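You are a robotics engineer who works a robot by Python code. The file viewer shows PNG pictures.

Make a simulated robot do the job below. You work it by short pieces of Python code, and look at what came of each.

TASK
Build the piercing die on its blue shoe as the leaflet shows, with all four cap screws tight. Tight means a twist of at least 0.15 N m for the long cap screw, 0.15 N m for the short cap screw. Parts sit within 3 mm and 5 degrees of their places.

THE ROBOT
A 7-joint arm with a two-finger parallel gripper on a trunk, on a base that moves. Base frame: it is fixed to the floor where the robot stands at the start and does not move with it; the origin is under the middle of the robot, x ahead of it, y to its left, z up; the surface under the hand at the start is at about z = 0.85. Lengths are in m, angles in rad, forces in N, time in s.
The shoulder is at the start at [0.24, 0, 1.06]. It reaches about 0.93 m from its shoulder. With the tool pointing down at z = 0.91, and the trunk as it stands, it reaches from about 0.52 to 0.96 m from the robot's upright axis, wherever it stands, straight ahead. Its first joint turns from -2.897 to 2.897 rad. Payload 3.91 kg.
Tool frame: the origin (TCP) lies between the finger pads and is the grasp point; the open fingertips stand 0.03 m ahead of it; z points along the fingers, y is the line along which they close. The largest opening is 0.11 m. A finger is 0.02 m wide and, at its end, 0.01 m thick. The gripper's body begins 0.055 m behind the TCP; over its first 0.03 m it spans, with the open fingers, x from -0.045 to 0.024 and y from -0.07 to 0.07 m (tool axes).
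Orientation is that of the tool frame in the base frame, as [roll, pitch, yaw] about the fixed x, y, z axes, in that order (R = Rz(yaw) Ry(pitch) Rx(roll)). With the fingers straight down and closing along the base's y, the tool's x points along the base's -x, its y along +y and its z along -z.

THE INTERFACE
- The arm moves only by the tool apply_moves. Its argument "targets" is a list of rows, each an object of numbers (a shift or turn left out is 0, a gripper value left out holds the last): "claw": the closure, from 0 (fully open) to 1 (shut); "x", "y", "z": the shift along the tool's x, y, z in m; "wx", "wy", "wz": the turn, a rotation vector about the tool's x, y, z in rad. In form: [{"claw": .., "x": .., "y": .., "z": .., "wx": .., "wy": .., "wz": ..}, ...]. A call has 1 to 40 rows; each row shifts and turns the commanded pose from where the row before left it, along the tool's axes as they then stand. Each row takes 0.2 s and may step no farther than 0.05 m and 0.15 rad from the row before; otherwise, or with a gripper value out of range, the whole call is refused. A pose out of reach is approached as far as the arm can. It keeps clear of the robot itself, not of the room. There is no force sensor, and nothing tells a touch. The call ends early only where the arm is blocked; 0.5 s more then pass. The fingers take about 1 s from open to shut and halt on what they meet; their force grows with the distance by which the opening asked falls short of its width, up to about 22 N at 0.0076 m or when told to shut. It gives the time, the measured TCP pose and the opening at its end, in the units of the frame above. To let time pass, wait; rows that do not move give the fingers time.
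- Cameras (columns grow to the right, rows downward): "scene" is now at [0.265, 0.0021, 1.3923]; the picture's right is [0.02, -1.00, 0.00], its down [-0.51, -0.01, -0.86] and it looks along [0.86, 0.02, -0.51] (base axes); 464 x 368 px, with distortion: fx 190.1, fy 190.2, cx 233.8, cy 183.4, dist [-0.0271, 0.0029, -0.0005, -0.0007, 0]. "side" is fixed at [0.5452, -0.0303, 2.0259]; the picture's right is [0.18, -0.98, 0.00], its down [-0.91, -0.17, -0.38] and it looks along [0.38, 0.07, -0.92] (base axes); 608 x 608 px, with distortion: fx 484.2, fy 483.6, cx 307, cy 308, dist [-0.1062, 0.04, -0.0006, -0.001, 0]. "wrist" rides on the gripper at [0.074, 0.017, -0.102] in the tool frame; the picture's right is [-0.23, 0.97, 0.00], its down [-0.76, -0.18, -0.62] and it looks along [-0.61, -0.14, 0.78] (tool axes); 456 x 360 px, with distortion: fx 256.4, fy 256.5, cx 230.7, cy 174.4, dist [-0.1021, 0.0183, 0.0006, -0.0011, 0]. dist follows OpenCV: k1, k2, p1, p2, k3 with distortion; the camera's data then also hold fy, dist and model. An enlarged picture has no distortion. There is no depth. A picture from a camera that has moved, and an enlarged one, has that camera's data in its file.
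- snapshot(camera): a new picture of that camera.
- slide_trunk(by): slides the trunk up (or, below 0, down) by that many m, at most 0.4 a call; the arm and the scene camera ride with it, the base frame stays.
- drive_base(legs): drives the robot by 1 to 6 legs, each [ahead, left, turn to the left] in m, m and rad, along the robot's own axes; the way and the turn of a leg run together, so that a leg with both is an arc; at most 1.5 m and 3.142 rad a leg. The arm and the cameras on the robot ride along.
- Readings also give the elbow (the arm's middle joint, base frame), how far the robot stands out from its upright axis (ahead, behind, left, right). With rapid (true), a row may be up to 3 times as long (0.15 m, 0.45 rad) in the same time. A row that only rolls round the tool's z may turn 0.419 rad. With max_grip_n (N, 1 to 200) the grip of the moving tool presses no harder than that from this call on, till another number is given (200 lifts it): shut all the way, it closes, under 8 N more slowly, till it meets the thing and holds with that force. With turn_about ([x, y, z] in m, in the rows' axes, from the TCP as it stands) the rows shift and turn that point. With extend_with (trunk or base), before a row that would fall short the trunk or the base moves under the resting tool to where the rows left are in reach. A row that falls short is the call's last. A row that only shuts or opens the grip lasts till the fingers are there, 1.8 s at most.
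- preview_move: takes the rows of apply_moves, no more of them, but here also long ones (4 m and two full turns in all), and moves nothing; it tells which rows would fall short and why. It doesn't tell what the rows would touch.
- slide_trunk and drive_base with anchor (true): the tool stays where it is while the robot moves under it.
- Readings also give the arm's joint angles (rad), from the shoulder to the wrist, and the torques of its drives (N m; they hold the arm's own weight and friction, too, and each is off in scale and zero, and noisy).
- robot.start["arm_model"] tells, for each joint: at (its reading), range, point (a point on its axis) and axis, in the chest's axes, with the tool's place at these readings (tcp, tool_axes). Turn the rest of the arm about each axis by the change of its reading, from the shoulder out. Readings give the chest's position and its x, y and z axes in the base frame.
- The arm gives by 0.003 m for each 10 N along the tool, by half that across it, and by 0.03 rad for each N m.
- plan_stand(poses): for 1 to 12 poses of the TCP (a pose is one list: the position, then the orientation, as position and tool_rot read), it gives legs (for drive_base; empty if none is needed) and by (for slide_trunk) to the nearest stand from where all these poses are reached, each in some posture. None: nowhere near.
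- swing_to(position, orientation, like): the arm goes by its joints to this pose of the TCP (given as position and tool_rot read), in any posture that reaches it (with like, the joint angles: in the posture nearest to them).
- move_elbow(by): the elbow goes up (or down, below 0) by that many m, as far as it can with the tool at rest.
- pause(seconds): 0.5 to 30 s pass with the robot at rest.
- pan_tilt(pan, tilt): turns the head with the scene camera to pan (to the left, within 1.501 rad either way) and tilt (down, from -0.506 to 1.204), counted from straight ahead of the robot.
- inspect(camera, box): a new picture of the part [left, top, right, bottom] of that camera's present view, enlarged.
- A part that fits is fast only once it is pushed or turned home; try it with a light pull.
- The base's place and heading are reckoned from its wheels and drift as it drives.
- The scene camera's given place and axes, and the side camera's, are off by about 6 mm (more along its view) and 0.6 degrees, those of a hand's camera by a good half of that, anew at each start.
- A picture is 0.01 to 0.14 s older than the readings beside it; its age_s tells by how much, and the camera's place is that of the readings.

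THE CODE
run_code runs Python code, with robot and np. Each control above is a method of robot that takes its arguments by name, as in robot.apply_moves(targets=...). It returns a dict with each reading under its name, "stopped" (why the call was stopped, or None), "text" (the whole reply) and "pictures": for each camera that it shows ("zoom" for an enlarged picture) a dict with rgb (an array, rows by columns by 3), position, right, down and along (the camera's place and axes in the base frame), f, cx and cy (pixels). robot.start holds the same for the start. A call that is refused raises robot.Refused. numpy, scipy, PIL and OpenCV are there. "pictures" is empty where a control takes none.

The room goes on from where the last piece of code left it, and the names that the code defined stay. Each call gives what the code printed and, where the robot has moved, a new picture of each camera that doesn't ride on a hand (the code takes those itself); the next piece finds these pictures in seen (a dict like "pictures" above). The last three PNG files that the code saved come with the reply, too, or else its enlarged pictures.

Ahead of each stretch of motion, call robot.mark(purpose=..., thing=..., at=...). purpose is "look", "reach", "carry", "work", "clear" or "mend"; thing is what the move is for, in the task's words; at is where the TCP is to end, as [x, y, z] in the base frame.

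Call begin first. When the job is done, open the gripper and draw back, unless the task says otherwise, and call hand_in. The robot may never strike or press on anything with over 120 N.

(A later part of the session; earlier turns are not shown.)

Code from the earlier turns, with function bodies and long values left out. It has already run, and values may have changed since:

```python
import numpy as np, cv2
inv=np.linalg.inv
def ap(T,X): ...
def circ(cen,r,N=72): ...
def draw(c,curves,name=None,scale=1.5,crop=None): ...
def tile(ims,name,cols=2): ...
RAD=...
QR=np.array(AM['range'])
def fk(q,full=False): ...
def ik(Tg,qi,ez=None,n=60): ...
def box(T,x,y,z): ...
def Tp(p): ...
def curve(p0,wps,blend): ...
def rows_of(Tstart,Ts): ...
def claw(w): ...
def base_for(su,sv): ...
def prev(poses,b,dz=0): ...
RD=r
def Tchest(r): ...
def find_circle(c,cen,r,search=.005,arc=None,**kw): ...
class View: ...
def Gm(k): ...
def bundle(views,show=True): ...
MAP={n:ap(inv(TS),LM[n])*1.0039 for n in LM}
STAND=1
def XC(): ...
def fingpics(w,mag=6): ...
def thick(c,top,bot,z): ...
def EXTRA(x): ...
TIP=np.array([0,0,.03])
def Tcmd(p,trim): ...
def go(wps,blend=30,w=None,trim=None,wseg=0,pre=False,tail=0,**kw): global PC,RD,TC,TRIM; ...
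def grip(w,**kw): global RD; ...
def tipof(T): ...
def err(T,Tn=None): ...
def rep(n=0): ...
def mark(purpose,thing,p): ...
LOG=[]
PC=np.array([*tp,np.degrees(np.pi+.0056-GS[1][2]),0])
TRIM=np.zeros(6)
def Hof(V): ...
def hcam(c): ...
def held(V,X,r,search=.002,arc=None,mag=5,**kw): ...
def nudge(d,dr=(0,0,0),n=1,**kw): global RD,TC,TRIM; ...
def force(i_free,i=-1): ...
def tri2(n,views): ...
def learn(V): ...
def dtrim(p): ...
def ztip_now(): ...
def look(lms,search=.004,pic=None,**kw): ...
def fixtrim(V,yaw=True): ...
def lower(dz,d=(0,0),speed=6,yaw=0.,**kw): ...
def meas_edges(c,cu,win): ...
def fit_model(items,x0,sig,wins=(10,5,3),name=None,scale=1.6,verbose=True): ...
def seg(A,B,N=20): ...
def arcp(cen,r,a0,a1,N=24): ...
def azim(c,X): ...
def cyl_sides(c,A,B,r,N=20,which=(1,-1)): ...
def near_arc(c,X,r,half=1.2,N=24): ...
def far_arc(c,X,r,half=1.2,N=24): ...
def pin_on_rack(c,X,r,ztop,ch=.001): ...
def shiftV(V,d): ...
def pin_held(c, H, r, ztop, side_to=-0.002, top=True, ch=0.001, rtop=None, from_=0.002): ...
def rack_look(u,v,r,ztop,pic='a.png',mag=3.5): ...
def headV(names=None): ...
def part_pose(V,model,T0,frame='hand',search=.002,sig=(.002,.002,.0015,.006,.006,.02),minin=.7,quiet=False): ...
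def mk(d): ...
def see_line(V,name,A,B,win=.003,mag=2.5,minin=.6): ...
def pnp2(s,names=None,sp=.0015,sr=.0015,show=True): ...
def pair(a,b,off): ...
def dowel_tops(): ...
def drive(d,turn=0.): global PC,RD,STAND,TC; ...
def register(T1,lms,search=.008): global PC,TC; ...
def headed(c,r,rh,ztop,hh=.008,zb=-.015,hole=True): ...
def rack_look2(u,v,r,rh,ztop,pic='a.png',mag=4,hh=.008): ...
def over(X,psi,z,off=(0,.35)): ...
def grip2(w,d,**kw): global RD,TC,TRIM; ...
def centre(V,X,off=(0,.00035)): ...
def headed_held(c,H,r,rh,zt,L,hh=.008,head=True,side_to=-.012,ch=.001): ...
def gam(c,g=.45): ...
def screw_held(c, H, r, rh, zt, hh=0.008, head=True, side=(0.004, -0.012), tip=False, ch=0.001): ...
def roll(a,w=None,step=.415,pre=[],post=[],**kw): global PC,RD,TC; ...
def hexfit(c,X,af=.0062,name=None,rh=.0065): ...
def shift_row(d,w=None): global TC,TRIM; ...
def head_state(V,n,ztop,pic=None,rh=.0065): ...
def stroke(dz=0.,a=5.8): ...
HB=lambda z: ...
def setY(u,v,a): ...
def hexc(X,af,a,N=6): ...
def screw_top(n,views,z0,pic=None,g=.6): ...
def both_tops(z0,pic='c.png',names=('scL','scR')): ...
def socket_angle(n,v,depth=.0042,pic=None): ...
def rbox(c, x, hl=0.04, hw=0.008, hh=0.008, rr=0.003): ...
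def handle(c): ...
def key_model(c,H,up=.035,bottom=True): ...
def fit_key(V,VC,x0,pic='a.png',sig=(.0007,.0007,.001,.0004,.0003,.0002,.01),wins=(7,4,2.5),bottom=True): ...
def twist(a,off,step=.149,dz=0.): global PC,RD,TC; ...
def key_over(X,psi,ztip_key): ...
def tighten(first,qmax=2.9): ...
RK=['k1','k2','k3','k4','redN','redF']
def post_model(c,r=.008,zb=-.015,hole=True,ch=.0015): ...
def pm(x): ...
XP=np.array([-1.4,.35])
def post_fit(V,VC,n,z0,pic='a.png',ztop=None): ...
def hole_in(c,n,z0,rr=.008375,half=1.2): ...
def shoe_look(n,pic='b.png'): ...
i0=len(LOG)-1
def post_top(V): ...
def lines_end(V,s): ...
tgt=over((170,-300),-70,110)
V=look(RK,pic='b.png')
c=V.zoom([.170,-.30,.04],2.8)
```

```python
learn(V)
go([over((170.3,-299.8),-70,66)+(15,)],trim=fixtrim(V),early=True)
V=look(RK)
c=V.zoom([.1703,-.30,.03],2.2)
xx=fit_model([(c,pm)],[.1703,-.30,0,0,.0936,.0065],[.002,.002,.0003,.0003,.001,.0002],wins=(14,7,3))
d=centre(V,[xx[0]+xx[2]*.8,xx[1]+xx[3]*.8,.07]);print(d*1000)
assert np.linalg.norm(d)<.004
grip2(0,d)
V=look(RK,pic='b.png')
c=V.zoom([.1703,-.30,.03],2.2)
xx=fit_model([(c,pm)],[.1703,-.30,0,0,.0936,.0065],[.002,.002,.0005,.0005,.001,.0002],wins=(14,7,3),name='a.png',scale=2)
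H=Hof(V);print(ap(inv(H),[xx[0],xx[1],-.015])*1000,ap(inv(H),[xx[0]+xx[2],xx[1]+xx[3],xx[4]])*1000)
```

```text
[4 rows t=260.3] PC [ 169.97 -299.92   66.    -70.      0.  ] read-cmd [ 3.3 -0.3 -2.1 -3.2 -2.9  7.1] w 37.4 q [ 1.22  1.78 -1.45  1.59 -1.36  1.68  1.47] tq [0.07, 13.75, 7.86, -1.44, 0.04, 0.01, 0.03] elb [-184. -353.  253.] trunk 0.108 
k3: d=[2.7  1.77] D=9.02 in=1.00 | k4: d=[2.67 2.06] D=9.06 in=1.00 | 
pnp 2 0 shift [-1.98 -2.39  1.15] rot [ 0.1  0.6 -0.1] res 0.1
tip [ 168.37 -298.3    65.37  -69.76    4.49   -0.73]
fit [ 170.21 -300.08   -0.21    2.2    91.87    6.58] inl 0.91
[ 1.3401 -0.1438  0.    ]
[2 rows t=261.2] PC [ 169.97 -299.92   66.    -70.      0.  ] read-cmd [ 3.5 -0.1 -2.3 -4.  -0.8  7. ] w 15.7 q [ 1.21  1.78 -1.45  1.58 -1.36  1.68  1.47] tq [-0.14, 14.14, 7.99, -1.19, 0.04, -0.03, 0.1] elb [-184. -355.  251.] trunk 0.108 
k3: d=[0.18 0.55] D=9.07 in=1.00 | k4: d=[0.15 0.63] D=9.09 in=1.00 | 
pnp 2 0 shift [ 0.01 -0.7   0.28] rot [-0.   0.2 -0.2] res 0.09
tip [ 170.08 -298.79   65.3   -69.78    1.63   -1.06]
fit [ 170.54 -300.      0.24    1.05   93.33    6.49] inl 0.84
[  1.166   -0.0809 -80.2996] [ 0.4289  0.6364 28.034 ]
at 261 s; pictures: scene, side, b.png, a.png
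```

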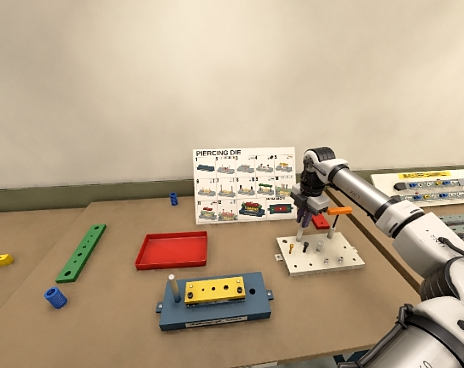

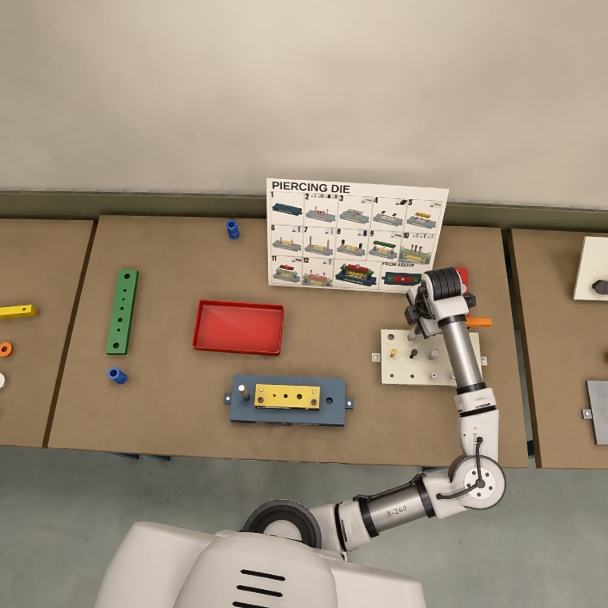

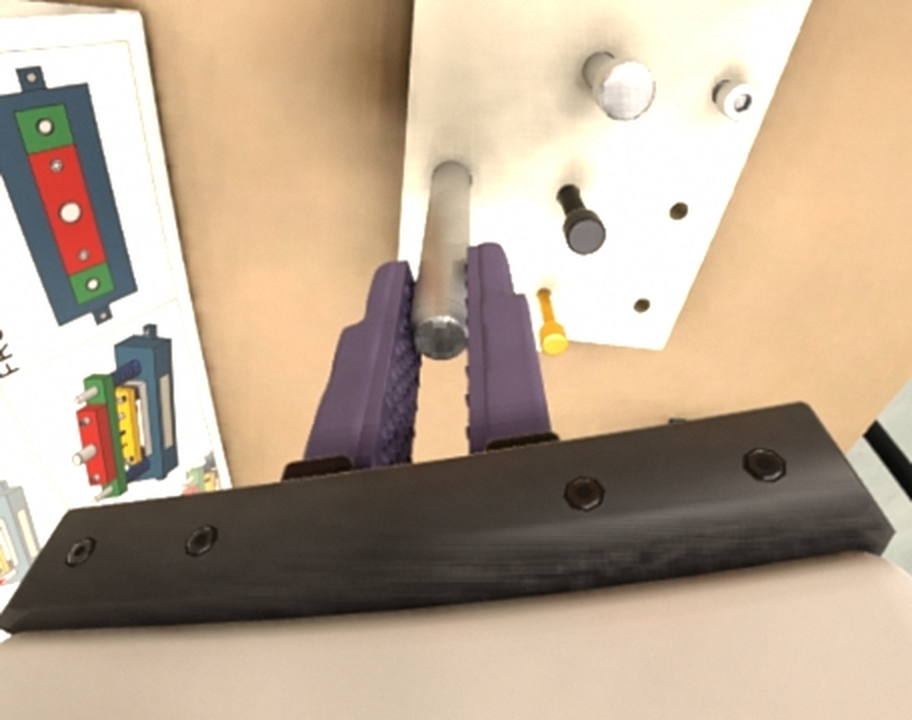

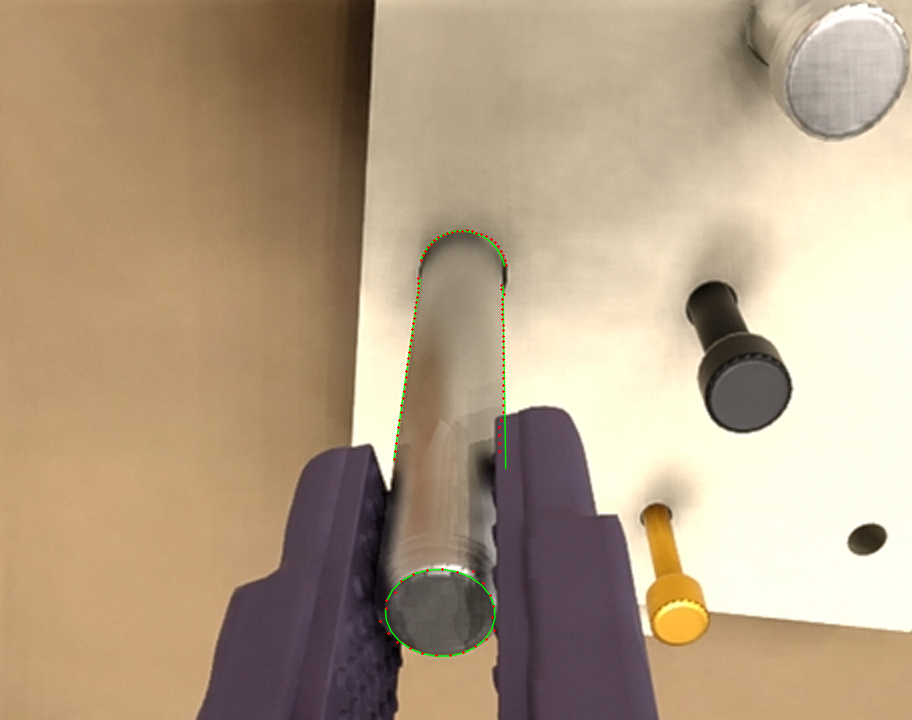

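```python
XP=np.array([.4,.5])
tgt=over((0,-98),-70,104,off=(1.1,0))
mark('carry','guide post',over((0,-98),-70,72,off=XP))
p0=PC.copy()
go([(p0[0],p0[1],92,-70,0,9),(p0[0],p0[1],160,-70,0),(tgt[0],tgt[1],160,-70,0),tgt+(22,)],blend=[5,35,40])
V=look(['Yg','Yb','Ys'],pic='b.png',minin=.8)
see_line(V,'rear',[.0548,-.07,0],[.0548,-.125,0],mag=4);see_line(V,'front',[-.0548,-.07,0],[-.0548,-.125,0],mag=4);see_line(V,'end',[.045,-.1347,0],[.02,-.1347,0],mag=5);V.pnp();print(tipof(V.tool()))
VC=headV(['Yg','Yb','Ys'])
xp=post_fit(V,VC,'pR',ztip_now()-.0965)
e1=hole_in(gam(V.cams[-1],.7),'pR',0,half=1.0);e2=hole_in(gam(VC.cams[-1],.6),'pR',0,half=1.5);print(e1*1000,e2*1000)
```

```text
[14 rows t=264.5] PC [ -0.38 -96.97 104.   -70.     0.  ] read-cmd [ 4.  -1.5 -0.7 -3.2 -2.9  7.1] w 15.6 q [ 1.41  1.91 -1.17  2.35 -1.05  1.61  2.09] tq [0.34, 8.67, 6.14, -3.12, -0.05, -0.03, 0.03] elb [-255. -351.  308.] trunk 0.108 
Yg: d=[0.6  0.12] D=6.58 in=1.00 | Yb: d=[0.61 0.18] D=9.53 in=0.96 | Ys FAIL (np.float64(0.22), np.float64(16.8)) | 
pnp 2 0 shift [-0.57 -0.41  0.24] rot [-0.1  0.1  0.1] res 0.14
tip [  0.3  -95.92 103.93 -69.68   3.55   0.07]
rear [ 0.63 -0.  ] [0.26 0.  ] 0.98 | front [ 0.28 -0.  ] [ 0.37 -0.  ] 1.0 | end [0.   0.15] [0.   0.08] 1.0 | pnp 2 3 shift [-0.62 -0.45  0.3 ] rot [-0.2  0.2  2.4] res 1.29
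[  0.1885 -95.9638 103.988  -69.778    2.0121  -0.0293]
pnp 3 0 shift [-0.01  0.01 -0.  ] rot [-0.  -0.1 -0.1] res 0.06
fit [  0.75 -96.88   7.46   0.88 -97.22] inl 0.99
foot-hole [0.75 1.12 7.46] top-hole [0.88 0.78] foot in hand [  0.99   0.03 -96.53]
fit [  0.16 -97.82] inl 1.0
fit [  0.04 -98.03] inl 0.96
[0.1556 0.1825] [ 0.0378 -0.0276]
at 264 s; pictures: scene, side, b.png, a.png
```

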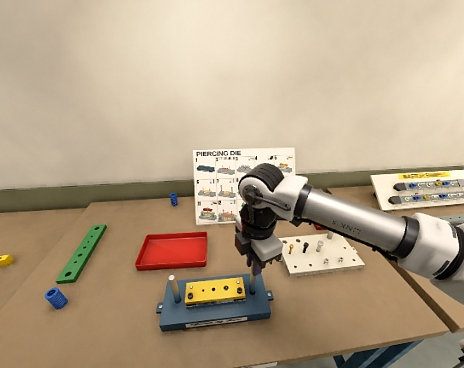

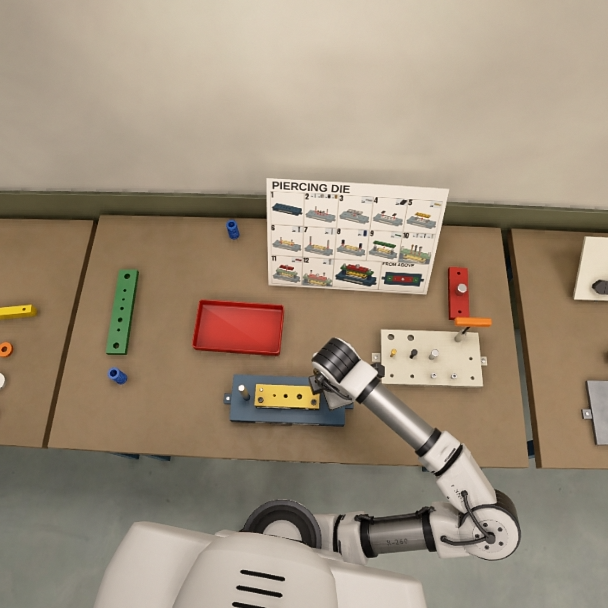

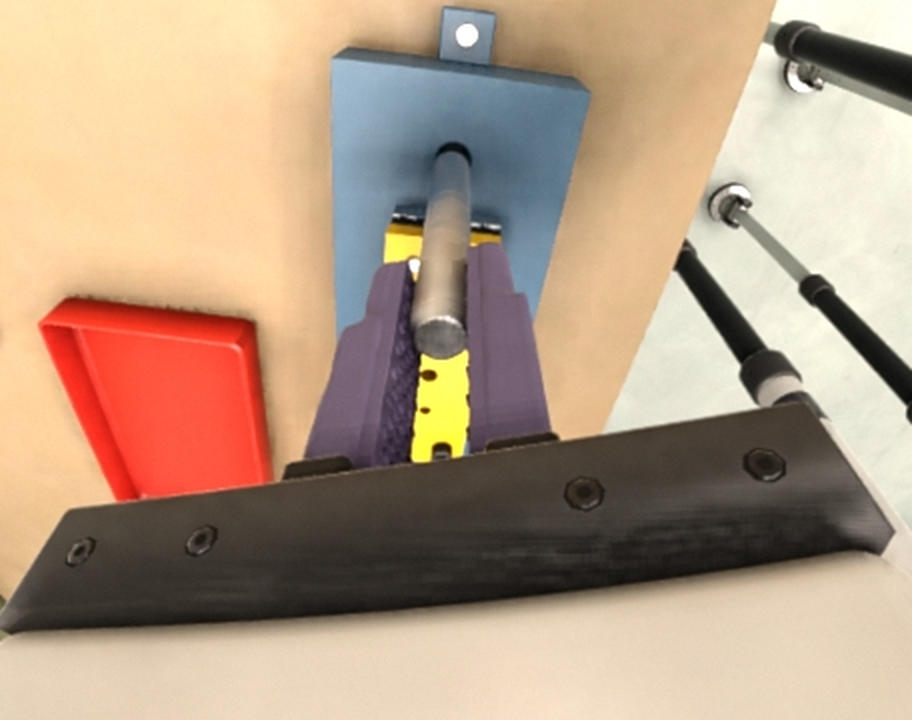

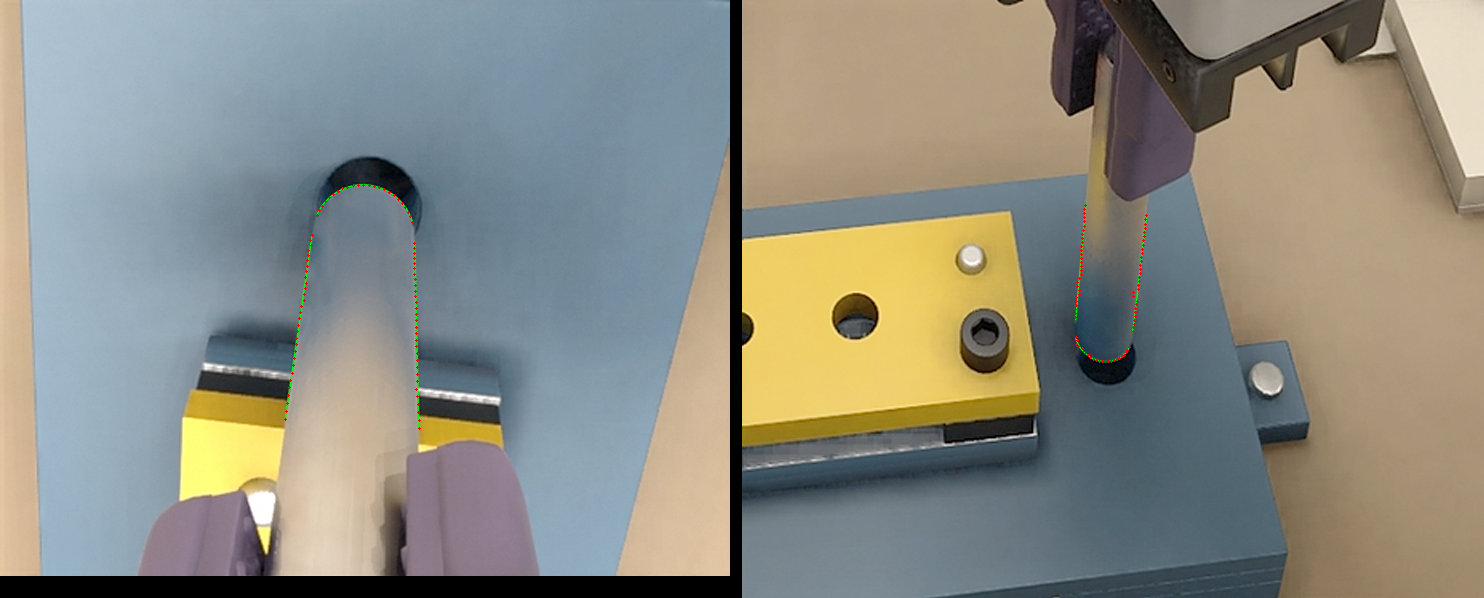

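```python
learn(V);i0=len(LOG)-1
lower(17,d=(-.00065,-.0010),speed=5);print(force(i0),ztip_now())
def lookR(pic='b.png'):
    V=look(['Yg','Yb'],pic=pic,minin=.8,search=.002)
    see_line(V,'rear',[.0548,-.08,0],[.0548,-.125,0],mag=4);see_line(V,'front',[-.0548,-.08,0],[-.0548,-.125,0],mag=4);see_line(V,'end',[.045,-.1347,0],[.02,-.1347,0],mag=5);V.pnp();print(tipof(V.tool()));return V
V=lookR();f=post_top(V)
```

```text
[4 rows t=265.6] PC [ -0.38 -96.97  87.   -70.     0.  ] read-cmd [ 3.8 -2.  -2.3 -1.3 -2.2  7.1] w 15.6 q [ 1.41  1.89 -1.21  2.37 -1.09  1.58  2.09] tq [0.09, 9.43, 6.13, -2.74, -0.06, 0.29, 0.11] elb [-257. -354.  303.] trunk 0.108 
[ 1.11  0.1  -0.2   0.19  0.04  0.07] 0.08691779003526354
Yg: d=[0.74 0.01] D=6.50 in=0.92 | Yb FAIL (np.float64(0.78), np.float64(9.5)) | 
pnp 1 0 shift [-0.68 -0.01 -0.  ] rot [-0.   0.2 -0. ] res 0.01
tip [ -0.81 -96.84  86.25 -69.86   2.82   0.83]
rear [0.09 0.  ] [-0.35  0.  ] 1.0 | front [ 0.12 -0.  ] [0.04 0.  ] 1.0 | end [0.   0.63] [0.   0.65] 1.0 | pnp 1 3 shift [-0.48 -0.84  0.61] rot [-0.3  0.8 -0.5] res 1.25
[ -0.6968 -97.6322  86.8896 -69.8122   2.5254   1.107 ]
held [ 0.07  0.69 27.5 ] D 13.1 in 0.78
at 266 s; pictures: scene, side, b.png
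```

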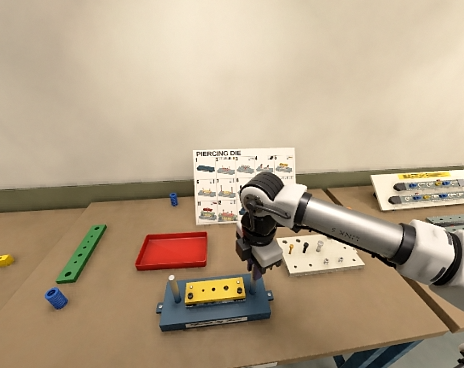

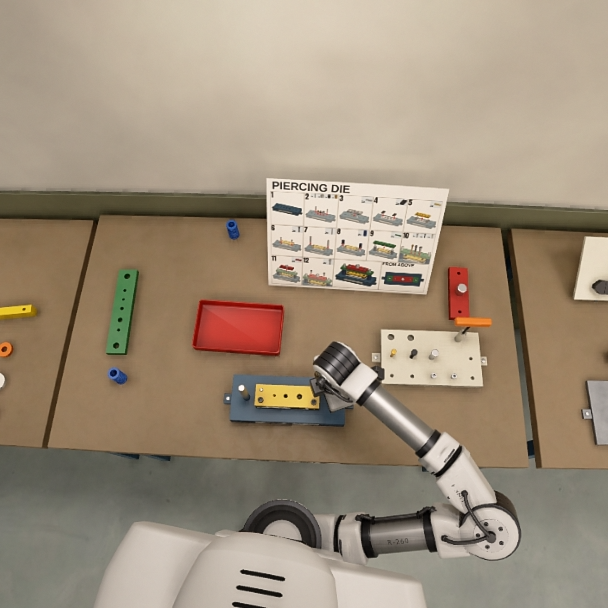

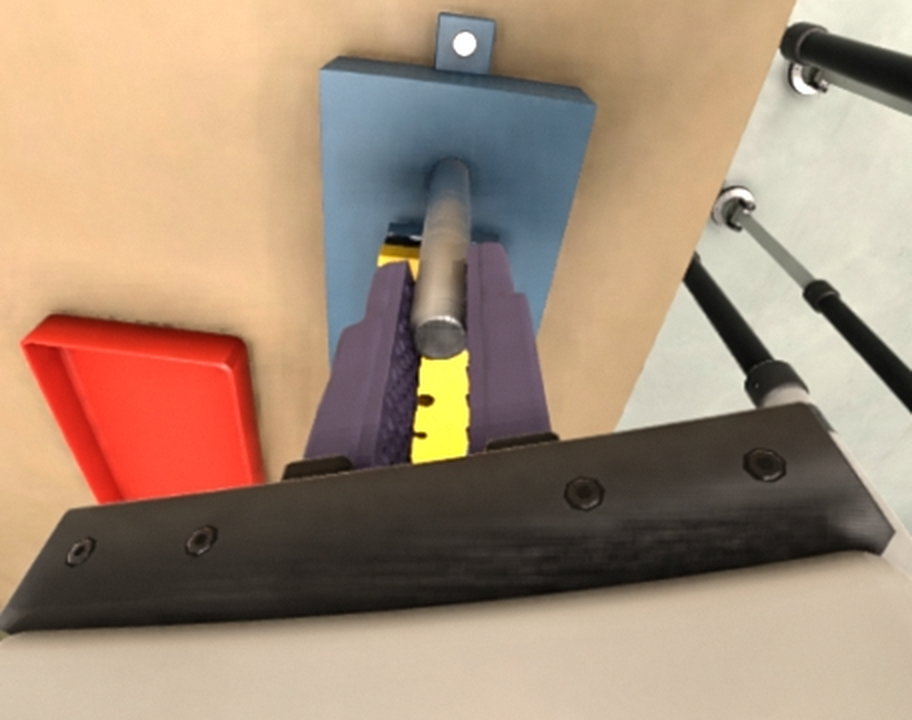

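```python
mark('work','guide post',over((0,-98),-70,71.5,off=XP))
lower(18,speed=6);print(force(i0),ztip_now())
V=lookR();f=post_top(V)
```

```text
[4 rows t=266.9] PC [ -0.38 -96.97  69.   -70.     0.  ] read-cmd [ 3.9 -1.9 -0.2  0.9 -2.4  7.1] w 15.6 q [ 1.41  1.88 -1.25  2.39 -1.13  1.55  2.1 ] tq [0.85, 8.32, 3.4, -1.83, -0.18, 0.42, 0.01] elb [-253. -356.  296.] trunk 0.108 
[ 0.7   1.78  8.76  0.01 -0.01 -0.02] 0.07101779281491888
Yg: d=[1.5  2.27] D=6.56 in=0.89 | Yb: d=[1.46 2.07] D=9.54 in=0.80 | 
pnp 2 0 shift [-1.39 -0.83 -1.05] rot [ 0.3  0.5 -0.2] res 0.16
tip [ -0.89 -97.08  70.57 -69.83   5.15   3.27]
rear [ 0.28 -0.  ] [-0.15  0.  ] 0.97 | front [0.28 0.  ] [ 0.25 -0.  ] 1.0 | end [0.   0.45] [0.   0.45] 1.0 | pnp 2 3 shift [-1.31 -1.27 -0.5 ] rot [0.7 1.  0.7] res 1.22
[ -0.9112 -97.5844  71.0817 -69.845    4.2496   2.7645]
held [ 0.09  0.65 27.5 ] D 13.07 in 0.8
at 267 s; pictures: scene, side, b.png
```

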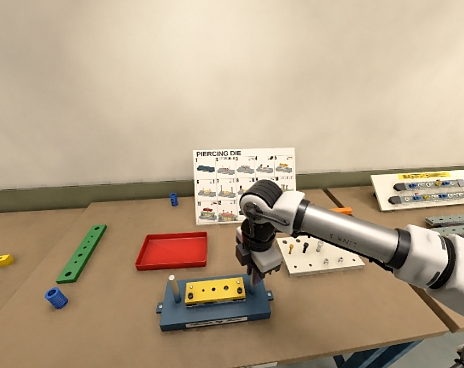

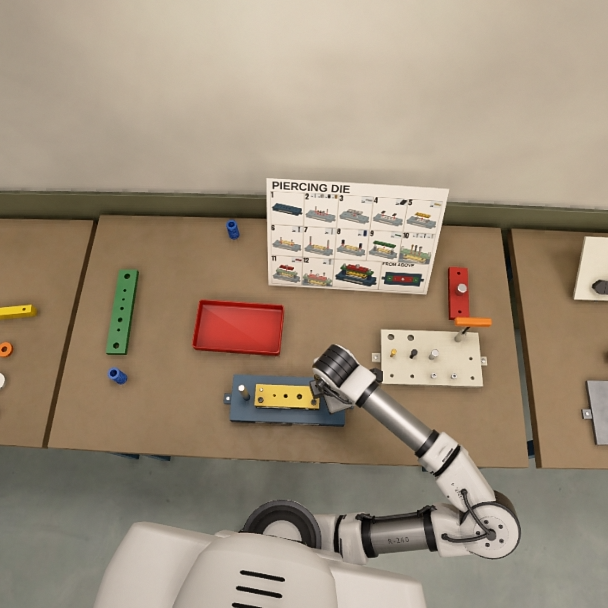

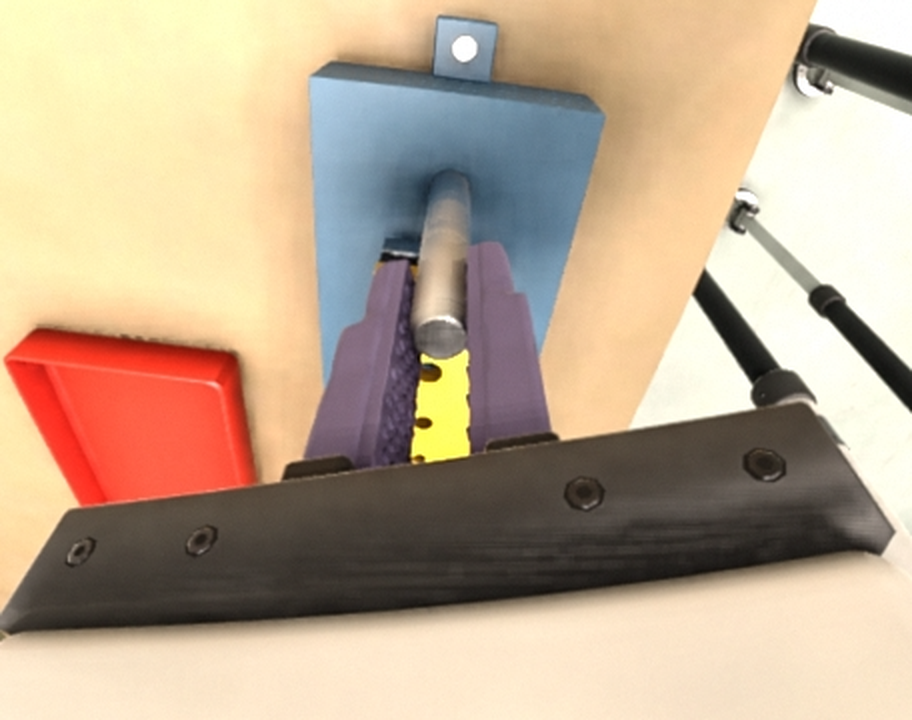

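```python
Tc=inv(Gm(STAND))@Tchest(RD);print('shoulder',ap(Tc,[.1,0,0])*1000)
for L in LOG:
    if L[0][1]>150:
        T,P,A=fk(np.array(L[2]),True);Tcc=L[4]@inv(T)
        print(np.round(L[0]),np.round(L[2],2),'sh',np.round(ap(Tcc,P[1])*1000),'elb',np.round(ap(Tcc,P[3])*1000),'wr',np.round(ap(Tcc,P[5])*1000))
VS2=View('side');VC=headV(['Yg','Yb','Ys'])
ims=[]
for n in ['nspr','fspr']:
    for v in (VS2,VC):
        c=v.zoom(MAP[n]-[0,0,.025],6);ims.append(draw(c,[circ(MAP[n],.015),circ(MAP[n],.0087),circ(MAP[n]-[0,0,.055],.015)],scale=1.2))
tile(ims,'a.png',2);print(MAP['nspr'],MAP['fspr'],RAD['nspr'])
```

```text
shoulder [-293.1303  -16.5237  177.4676]
[479. 339.   8. 180.  15.] [ 0.12  1.64 -1.52  0.93 -1.71  1.45 -2.46] sh [-240.  202.  179.] elb [116. 142. 206.] wr [419. 338. 237.]
[426. 311. -24. 180.   0.] [ 0.15  1.6  -1.52  0.92 -1.58  1.63 -2.52] sh [-239.  202.  177.] elb [115. 129. 188.] wr [427. 310. 209.]
[426. 311. -24. 180.   0.] [ 0.15  1.6  -1.52  0.92 -1.58  1.63 -2.52] sh [-240.  202.  177.] elb [114. 130. 189.] wr [427. 310. 210.]
[438. 415.  -3.  83.   0.] [-0.17  1.69 -1.72  0.56 -1.39  1.6  -0.88] sh [-239.  200.  178.] elb [118. 244. 217.] wr [438. 411. 233.]
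[439. 415. -33.  83.   0.] [-0.17  1.65 -1.73  0.56 -1.4   1.56 -0.87] sh [-239.  201.  177.] elb [119. 246. 200.] wr [438. 416. 201.]
[439. 415. -33.  83.   0.] [-0.17  1.65 -1.73  0.57 -1.4   1.56 -0.87] sh [-237.  201.  177.] elb [121. 245. 201.] wr [440. 415. 202.]
[297. 269.  -3. 174.   0.] [ 0.56  1.66 -1.51  1.64 -1.48  1.62 -2.1 ] sh [-237.  199.  178.] elb [ 59.  -5. 211.] wr [300. 264. 233.]
[297. 269. -33. 174.   0.] [ 0.56  1.62 -1.55  1.66 -1.52  1.58 -2.09] sh [-238.  200.  177.] elb [ 59.  -6. 195.] wr [296. 268. 202.]
[297. 269. -33. 174.   0.] [ 0.56  1.62 -1.55  1.66 -1.52  1.58 -2.09] sh [-238.  200.  177.] elb [ 59.  -5. 195.] wr [296. 268. 202.]
[ -8. 517.  45.  89.   0.] [ 0.04  1.91 -1.46  2.15 -1.23  1.48  0.42] sh [-238.  200.  176.] elb [101. 172. 299.] wr [ -7. 517. 279.]
[-62. 301.  45.  89.   0.] [ 0.04  1.91 -1.45  2.15 -1.23  1.48  0.42] sh [-292.  -15.  176.] elb [ 46. -43. 300.] wr [-61. 301. 279.]
[-60. 302. -33.  89.   0.] [ 0.01  1.83 -1.63  2.18 -1.39  1.38  0.46] sh [-293.  -15.  177.] elb [ 57. -33. 267.] wr [-62. 303. 202.]
[-60. 302. -33.  89.   0.] [ 0.01  1.83 -1.63  2.19 -1.39  1.37  0.46] sh [-292.  -15.  177.] elb [ 57. -33. 267.] wr [-61. 302. 202.]
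pnp 3 0 shift [-0.02 -0.07 -0.05] rot [-0.  -0.  -0.1] res 0.05
[0.0388 0.4229 0.0202] [0.463  0.178  0.0194] 0.0087
at 267 s; pictures: a.png
```

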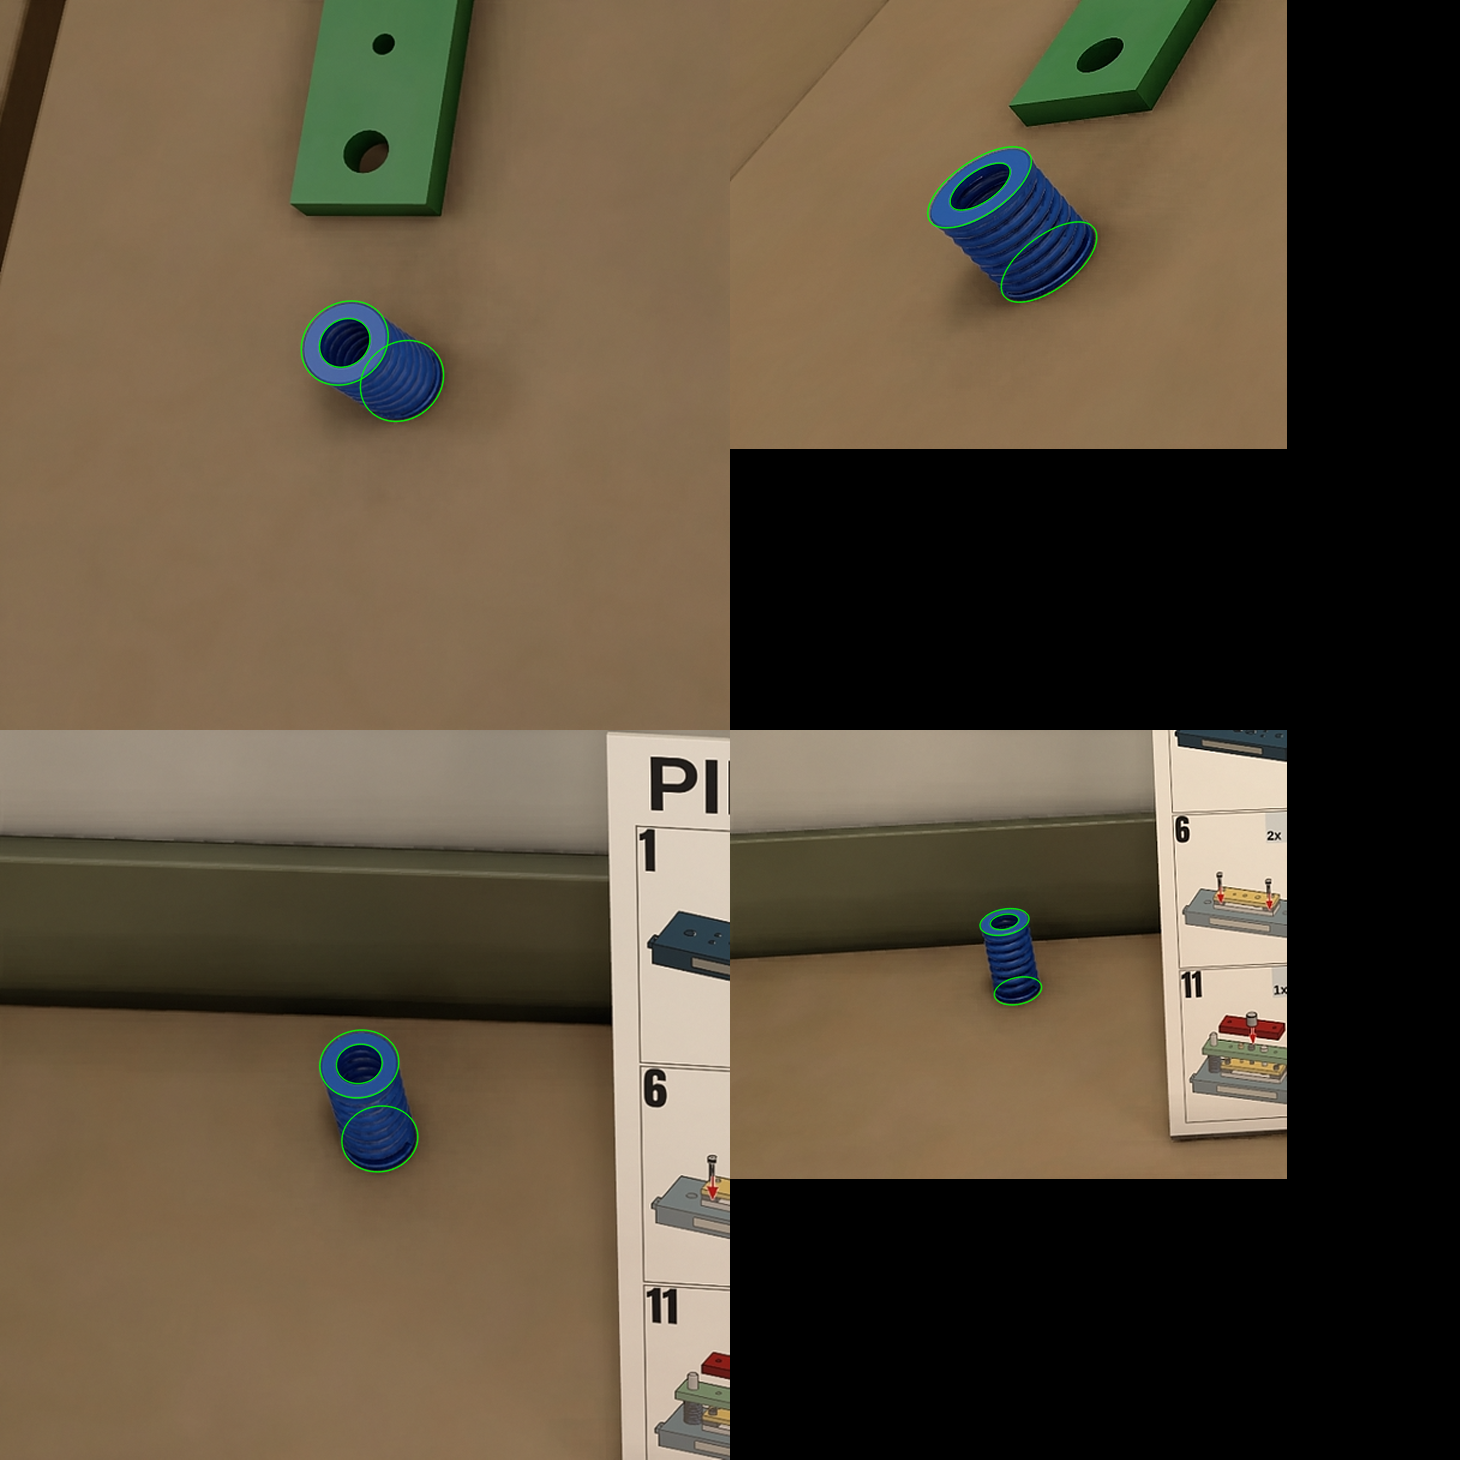

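```python
mark('clear','guide post',(0,-97,136,-70,0))
grip2(48,np.array([0,0,.002]))
TRIM[2]-=.002;PC[2]+=2
z0=ztip_now()
RD=robot.slide_trunk(by=.065);print(RD['text'][:200]);dz=(ztip_now()-z0)*1000;print(dz)
PC=PC.copy();PC[2]+=65;TC=Tcmd(PC,TRIM);rep()
tgt=over((38.8,422.9),90,34)
wps=[(25,250,140,45,0),(tgt[0],tgt[1],90,90,0),tgt+(25,)]
print(go(wps,blend=[80,45],pre=True))
for n,p in dict(nspr=(38.8,422.9,-5,90,0),f15=(463,178,-5,194,15),f20=(463,178,-5,194,20),f25=(463,178,-5,194,25),green=(218,449,-33,2,0),red0=(303,-435,-32,177,0),red8=(303,-435,-32,177,8),pLt=(0,98,30,90,20)).items():
    Tc=inv(Gm(STAND))@Tchest(RD);Tg=inv(Tc)@Tp(p);qi=np.array(RD['joint angles']);qi[0]=-(np.arctan2(Tg[1,3],Tg[0,3]-.1)-0.6);qi[3]=1.2
    hd=np.arctan2(Tg[1,3],Tg[0,3]-.1)+.4; qi[6]=np.clip((hd-np.arctan2(Tg[1,0],Tg[0,0])+np.pi)%(2*np.pi)-np.pi,-2.9,2.9)
    q,e,P=ik(Tg,qi,ez=.03);print(n,round(e*1000,1),np.round(q,2),'elb',np.round(ap(Tc,P[3])*1000),'wr',np.round(ap(Tc,P[5])*1000))
print(QR)
```

```text
[2 rows t=267.5] PC [ -0.38 -96.97  69.   -70.     0.  ] read-cmd [ 3.1 -1.5 -1.2  0.9 -2.4  5.1] w 47.4 q [ 1.41  1.88 -1.25  2.4  -1.13  1.55  2.1 ] tq [0.02, 8.94, 5.81, -2.37, 0.02, -0.03, 0.08] elb [-256. -356.  297.] trunk 0.108 
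clock: 268.8
position: [0.7839, -0.0349, 1.0483]
tool_rot: [-3.139, 0.0, -1.064]
gripper_width: 0.0474
joint angles: [1.412, 1.874, -1.243, 2.393, -1.129, 1.559, 2.103]
joint torques: [0.2, 9.26, 6.12
63.300000000000026
[0 rows t=268.8] PC [ -0.38 -96.97 136.   -70.     0.  ] read-cmd [ 3.4 -2.1 -2.9  0.9 -2.4  7.1] w 47.4 q [ 1.41  1.87 -1.24  2.39 -1.13  1.56  2.1 ] tq [0.2, 9.26, 6.12, -2.71, 0.16, 0.13, 0.04] elb [-256. -354.  358.] trunk 0.043 
(23, 'every row is in reach')
nspr 0.0 [-0.27  1.67 -1.69  1.61 -1.48  1.45  0.15] elb [ 59.  64. 270.] wr [ 39. 423. 230.]
f15 0.0 [-0.28  1.72 -2.53  0.42 -0.66  1.12 -3.  ] elb [ 62.  52. 264.] wr [404. 163. 222.]
f20 0.0 [-0.08  1.7  -2.03  0.71 -1.26  1.05 -2.77] elb [ 68.  -7. 270.] wr [385. 159. 216.]
f25 0.0 [ 0.01  1.69 -1.94  0.88 -1.45  0.97 -2.63] elb [ 67. -40. 270.] wr [367. 154. 208.]
green 0.0 [-0.53  1.7  -2.03  0.8  -1.15  1.34  1.07] elb [ 29. 148. 270.] wr [218. 449. 202.]
red0 10.0 [ 0.49  1.52 -1.47  0.03 -1.67  1.52  2.6 ] elb [  19. -200.  226.] wr [ 296. -431.  207.]
red8 0.0 [ 0.78  1.71 -2.16  0.69 -0.97  1.19  2.83] elb [ -52. -284.  270.] wr [ 270. -433.  201.]
pLt 0.0 [ 0.43  1.65 -1.57  2.32 -1.45  1.86  0.18] elb [  28. -182.  270.] wr [  0. 178. 251.]
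[[-2.8623  2.8623]
 [-1.1519  2.1642]
 [-2.5656  2.5656]
 [ 0.0349  2.5656]
 [-2.8623  2.8623]
 [-2.0071  2.0071]
 [-3.002   3.002 ]]
at 269 s; pictures: scene, side
```

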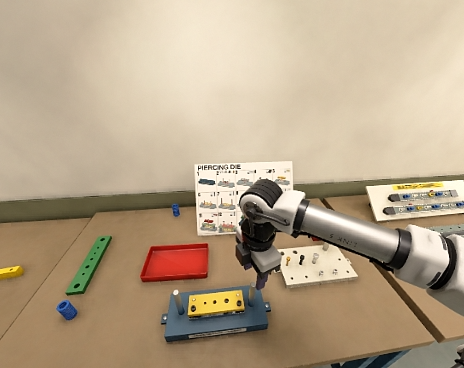

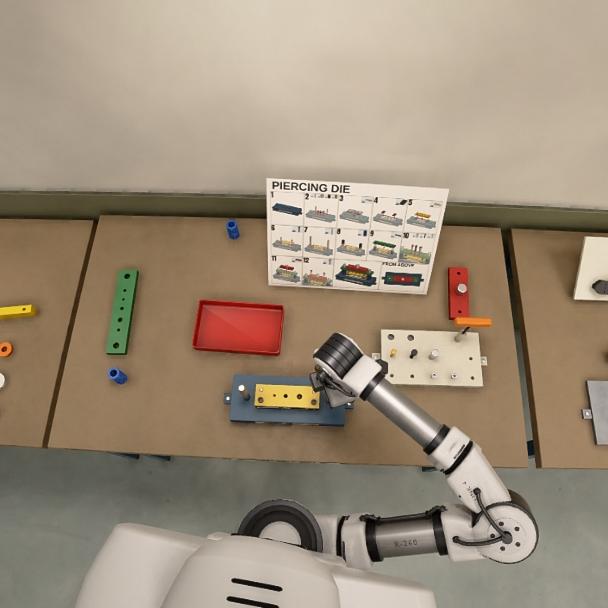

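```python
mark('reach','spring',over((38.8,422.9),90,-5))
go([(25,270,136,50,0),(tgt[0],tgt[1],80,90,0),tgt+(25,)],blend=[80,42])
V=look(['nspr','gN','gsN'],search=.006,pic='b.png')
```

```text
[23 rows t=273.8] PC [ 39.15 422.9   34.    90.     0.  ] read-cmd [ 2.5  0.2 -4.4 -1.  -2.6  4.5] w 47.4 q [-0.27  1.67 -1.6   1.61 -1.47  1.54  0.16] tq [0.53, 14.1, 8.49, -0.72, -0.02, -0.11, 0.15] elb [ 58.  62. 279.] trunk 0.043 
nspr: d=[-1.13  0.48] D=17.44 in=1.00 | gN: d=[-1.17  0.39] D=16.65 in=1.00 | gsN: d=[-1.09  0.39] D=8.28 in=1.00 | 
pnp 3 0 shift [ 1.25 -0.45  0.08] rot [ 0.  -0.5 -0.7] res 0.52
tip [ 37.85 423.67  31.86  90.03   0.64  -0.84]
at 274 s; pictures: scene, side, b.png
```

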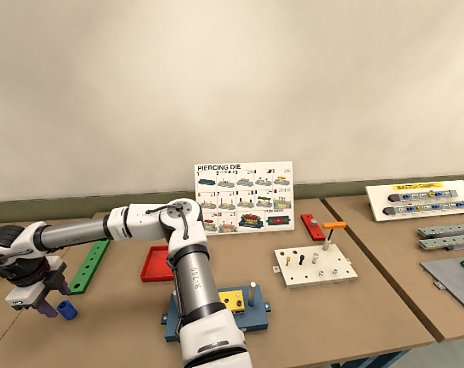

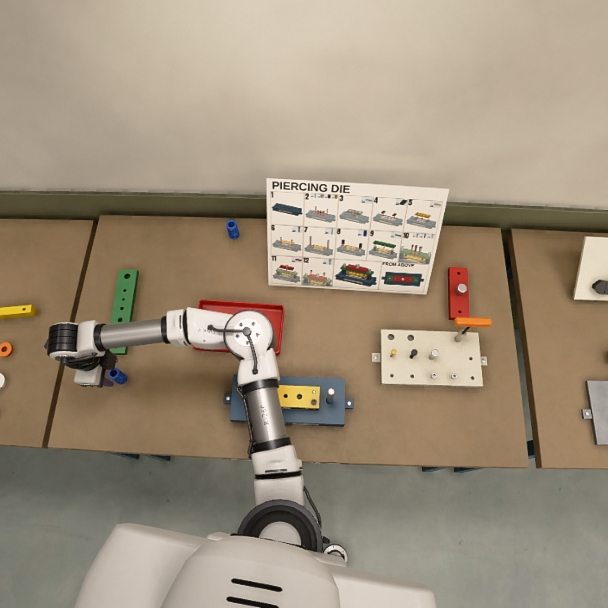

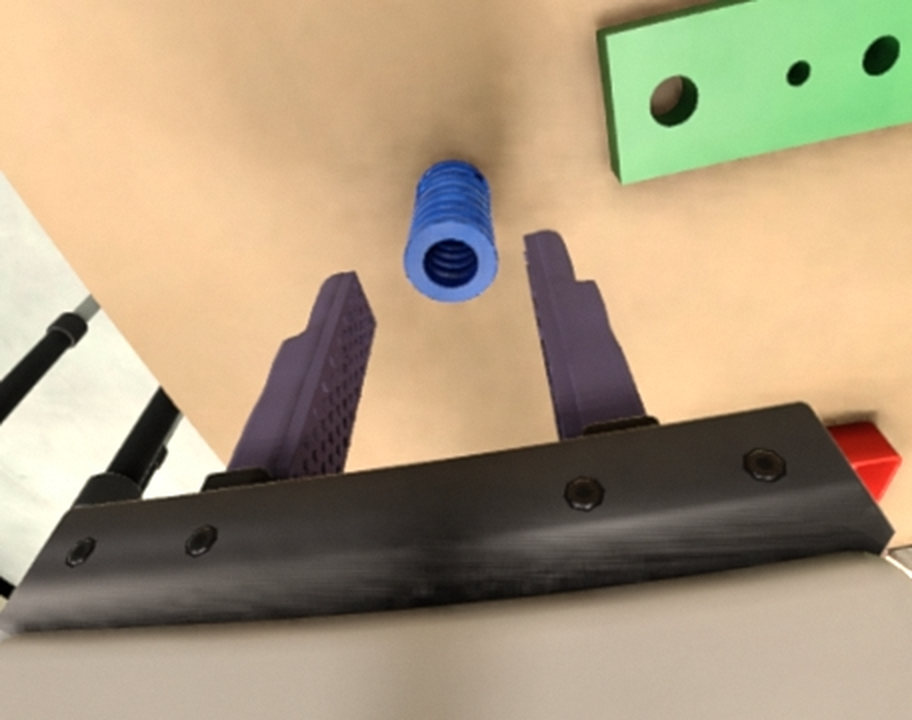

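```python
learn(V)
go([over((38.8,422.9),90,-4)+(15,)],trim=fixtrim(V),early=True)
V=look(['nspr','gN','gsN'],search=.004)
d=centre(V,MAP['nspr']);print(d*1000)
assert np.linalg.norm(d)<.004
grip2(0,d)
V=look(['gN','gsN'],search=.004,pic='b.png')
zt=MAP['nspr'][2]-ap(V.tool(),TIP)[2];print(zt)
f=held(V,np.array([0,.00035,zt]),.0087,search=.003);XS=f['c'].copy()
```

```text
[4 rows t=274.9] PC [ 39.15 422.9   -4.    90.     0.  ] read-cmd [ 1.8 -2.5 -5.4 -1.  -2.6  3. ] w 47.4 q [-0.26  1.61 -1.64  1.62 -1.53  1.5   0.16] tq [-0.11, 14.45, 8.4, -0.65, 0.02, -0.07, 0.09] elb [ 59.  62. 258.] trunk 0.043 
nspr: d=[-0.36  0.1 ] D=17.40 in=0.98 | gN: d=[-0.68 -0.02] D=16.61 in=1.00 | gsN: d=[-0.76  0.02] D=8.26 in=1.00 | 
pnp 3 0 shift [0.59 0.22 0.47] rot [-0.1 -1.   0.4] res 0.41
tip [ 38.59 421.28  -4.48  89.96  -0.78  -1.57]
[0.611  1.6657 0.    ]
[2 rows t=275.9] PC [ 39.15 422.9   -4.    90.     0.  ] read-cmd [ 0.4 -2.8 -5.  -1.  -2.6  3. ] w 28.4 q [-0.26  1.62 -1.64  1.61 -1.53  1.5   0.16] tq [-0.09, 14.02, 8.08, -0.69, -0.03, -0.06, 0.11] elb [ 60.  63. 255.] trunk 0.043 
gN: d=[-2.19 -0.48] D=16.64 in=1.00 | gsN: d=[-2.18 -0.49] D=8.28 in=1.00 | 
pnp 2 0 shift [ 2.17  0.45 -0.05] rot [0.1 0.2 0. ] res 0.04
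tip [ 39.62 423.02  -4.21  89.95   0.42  -1.69]
0.024363553526477497
held [ 0.02  0.3  24.36] D 17.46 in 0.99
at 276 s; pictures: scene, side, b.png
```

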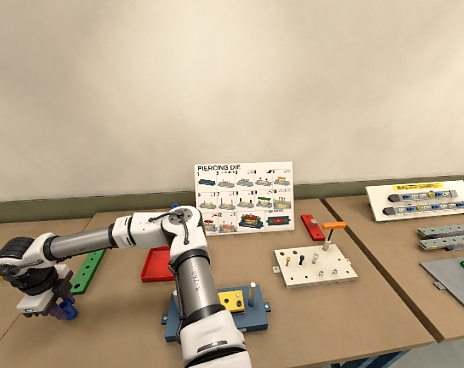

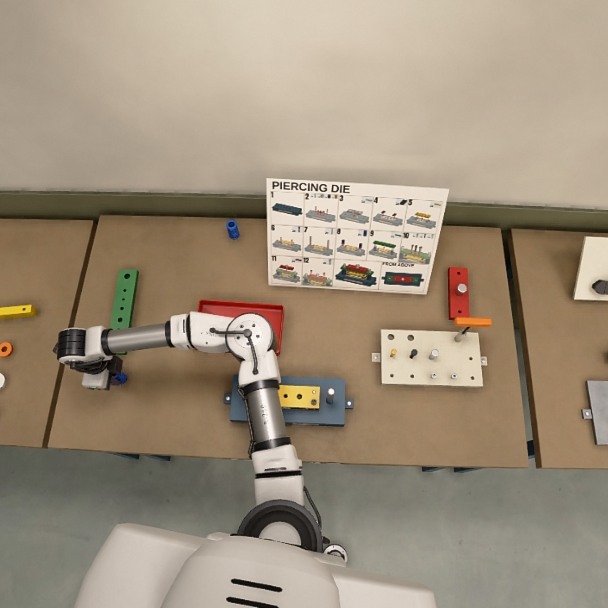

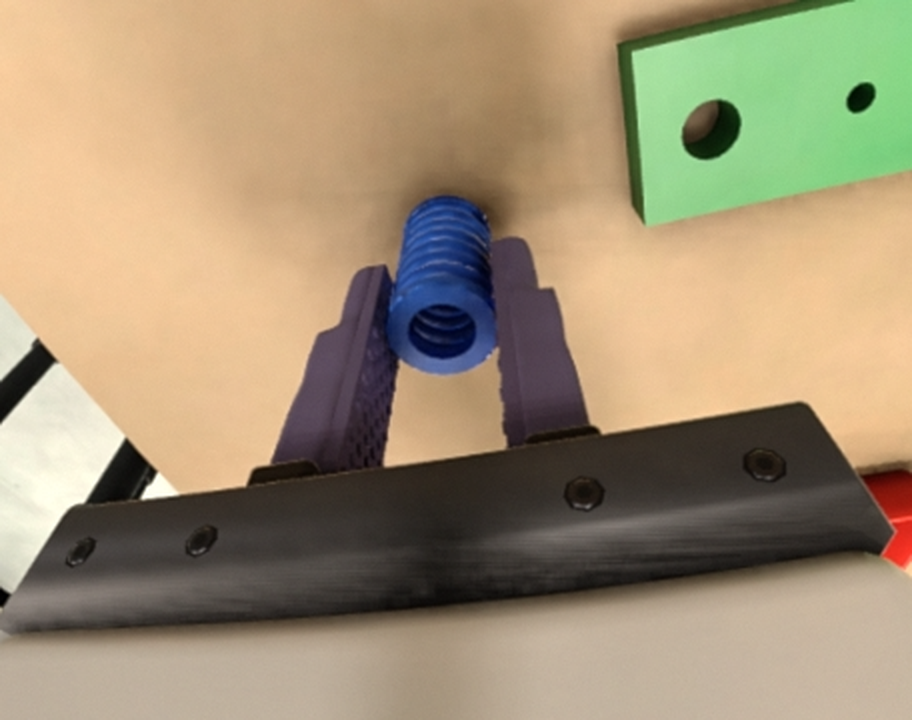

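```python
tgt=over((0,-98),90,140,off=XS[:2]*1000)
mark('carry','spring',over((0,-98),90,31))
p0=PC.copy()
go([(p0[0],p0[1],45,90,0),(25,250,160,90,0),(tgt[0],tgt[1],160,90,0),tgt+(20,)],blend=[35,70,19],trim=TRIM+[-.0015,.001,-.001,0,0,0])
V=look(['Yg','Yb','Ys'],pic='b.png',minin=.8)
VC=headV(['Yg','Yb','Ys'])
c=V.zoom([0,-.098,.10],2.6);cc=VC.zoom([0,-.098,.10],4.5)
tile([draw(k,[circ([0,-.098,.099],.0065),circ(ap(Hof(V),XS-[0,0,.055]),.0145)],scale=1.6) for k in (c,cc)],'a.png')
```

```text
[17 rows t=279.7] PC [  0.3  -98.02 140.    90.     0.  ] read-cmd [ 2.  -1.9 -3.6 -1.  -2.6  5. ] w 28.4 q [ 1.36  1.76 -1.19  2.39 -1.17  1.68 -0.64] tq [-0.5, 9.1, 5.87, -2.49, -0.03, -0.1, 0.14] elb [-238. -367.  319.] trunk 0.043 

tip [ -2.47 -95.9  138.95  89.99   0.03  -0.38]
pnp 3 0 shift [ 0.01 -0.02 -0.07] rot [-0.  -0.  -0.1] res 0.08
at 280 s; pictures: scene, side, b.png, a.png
```

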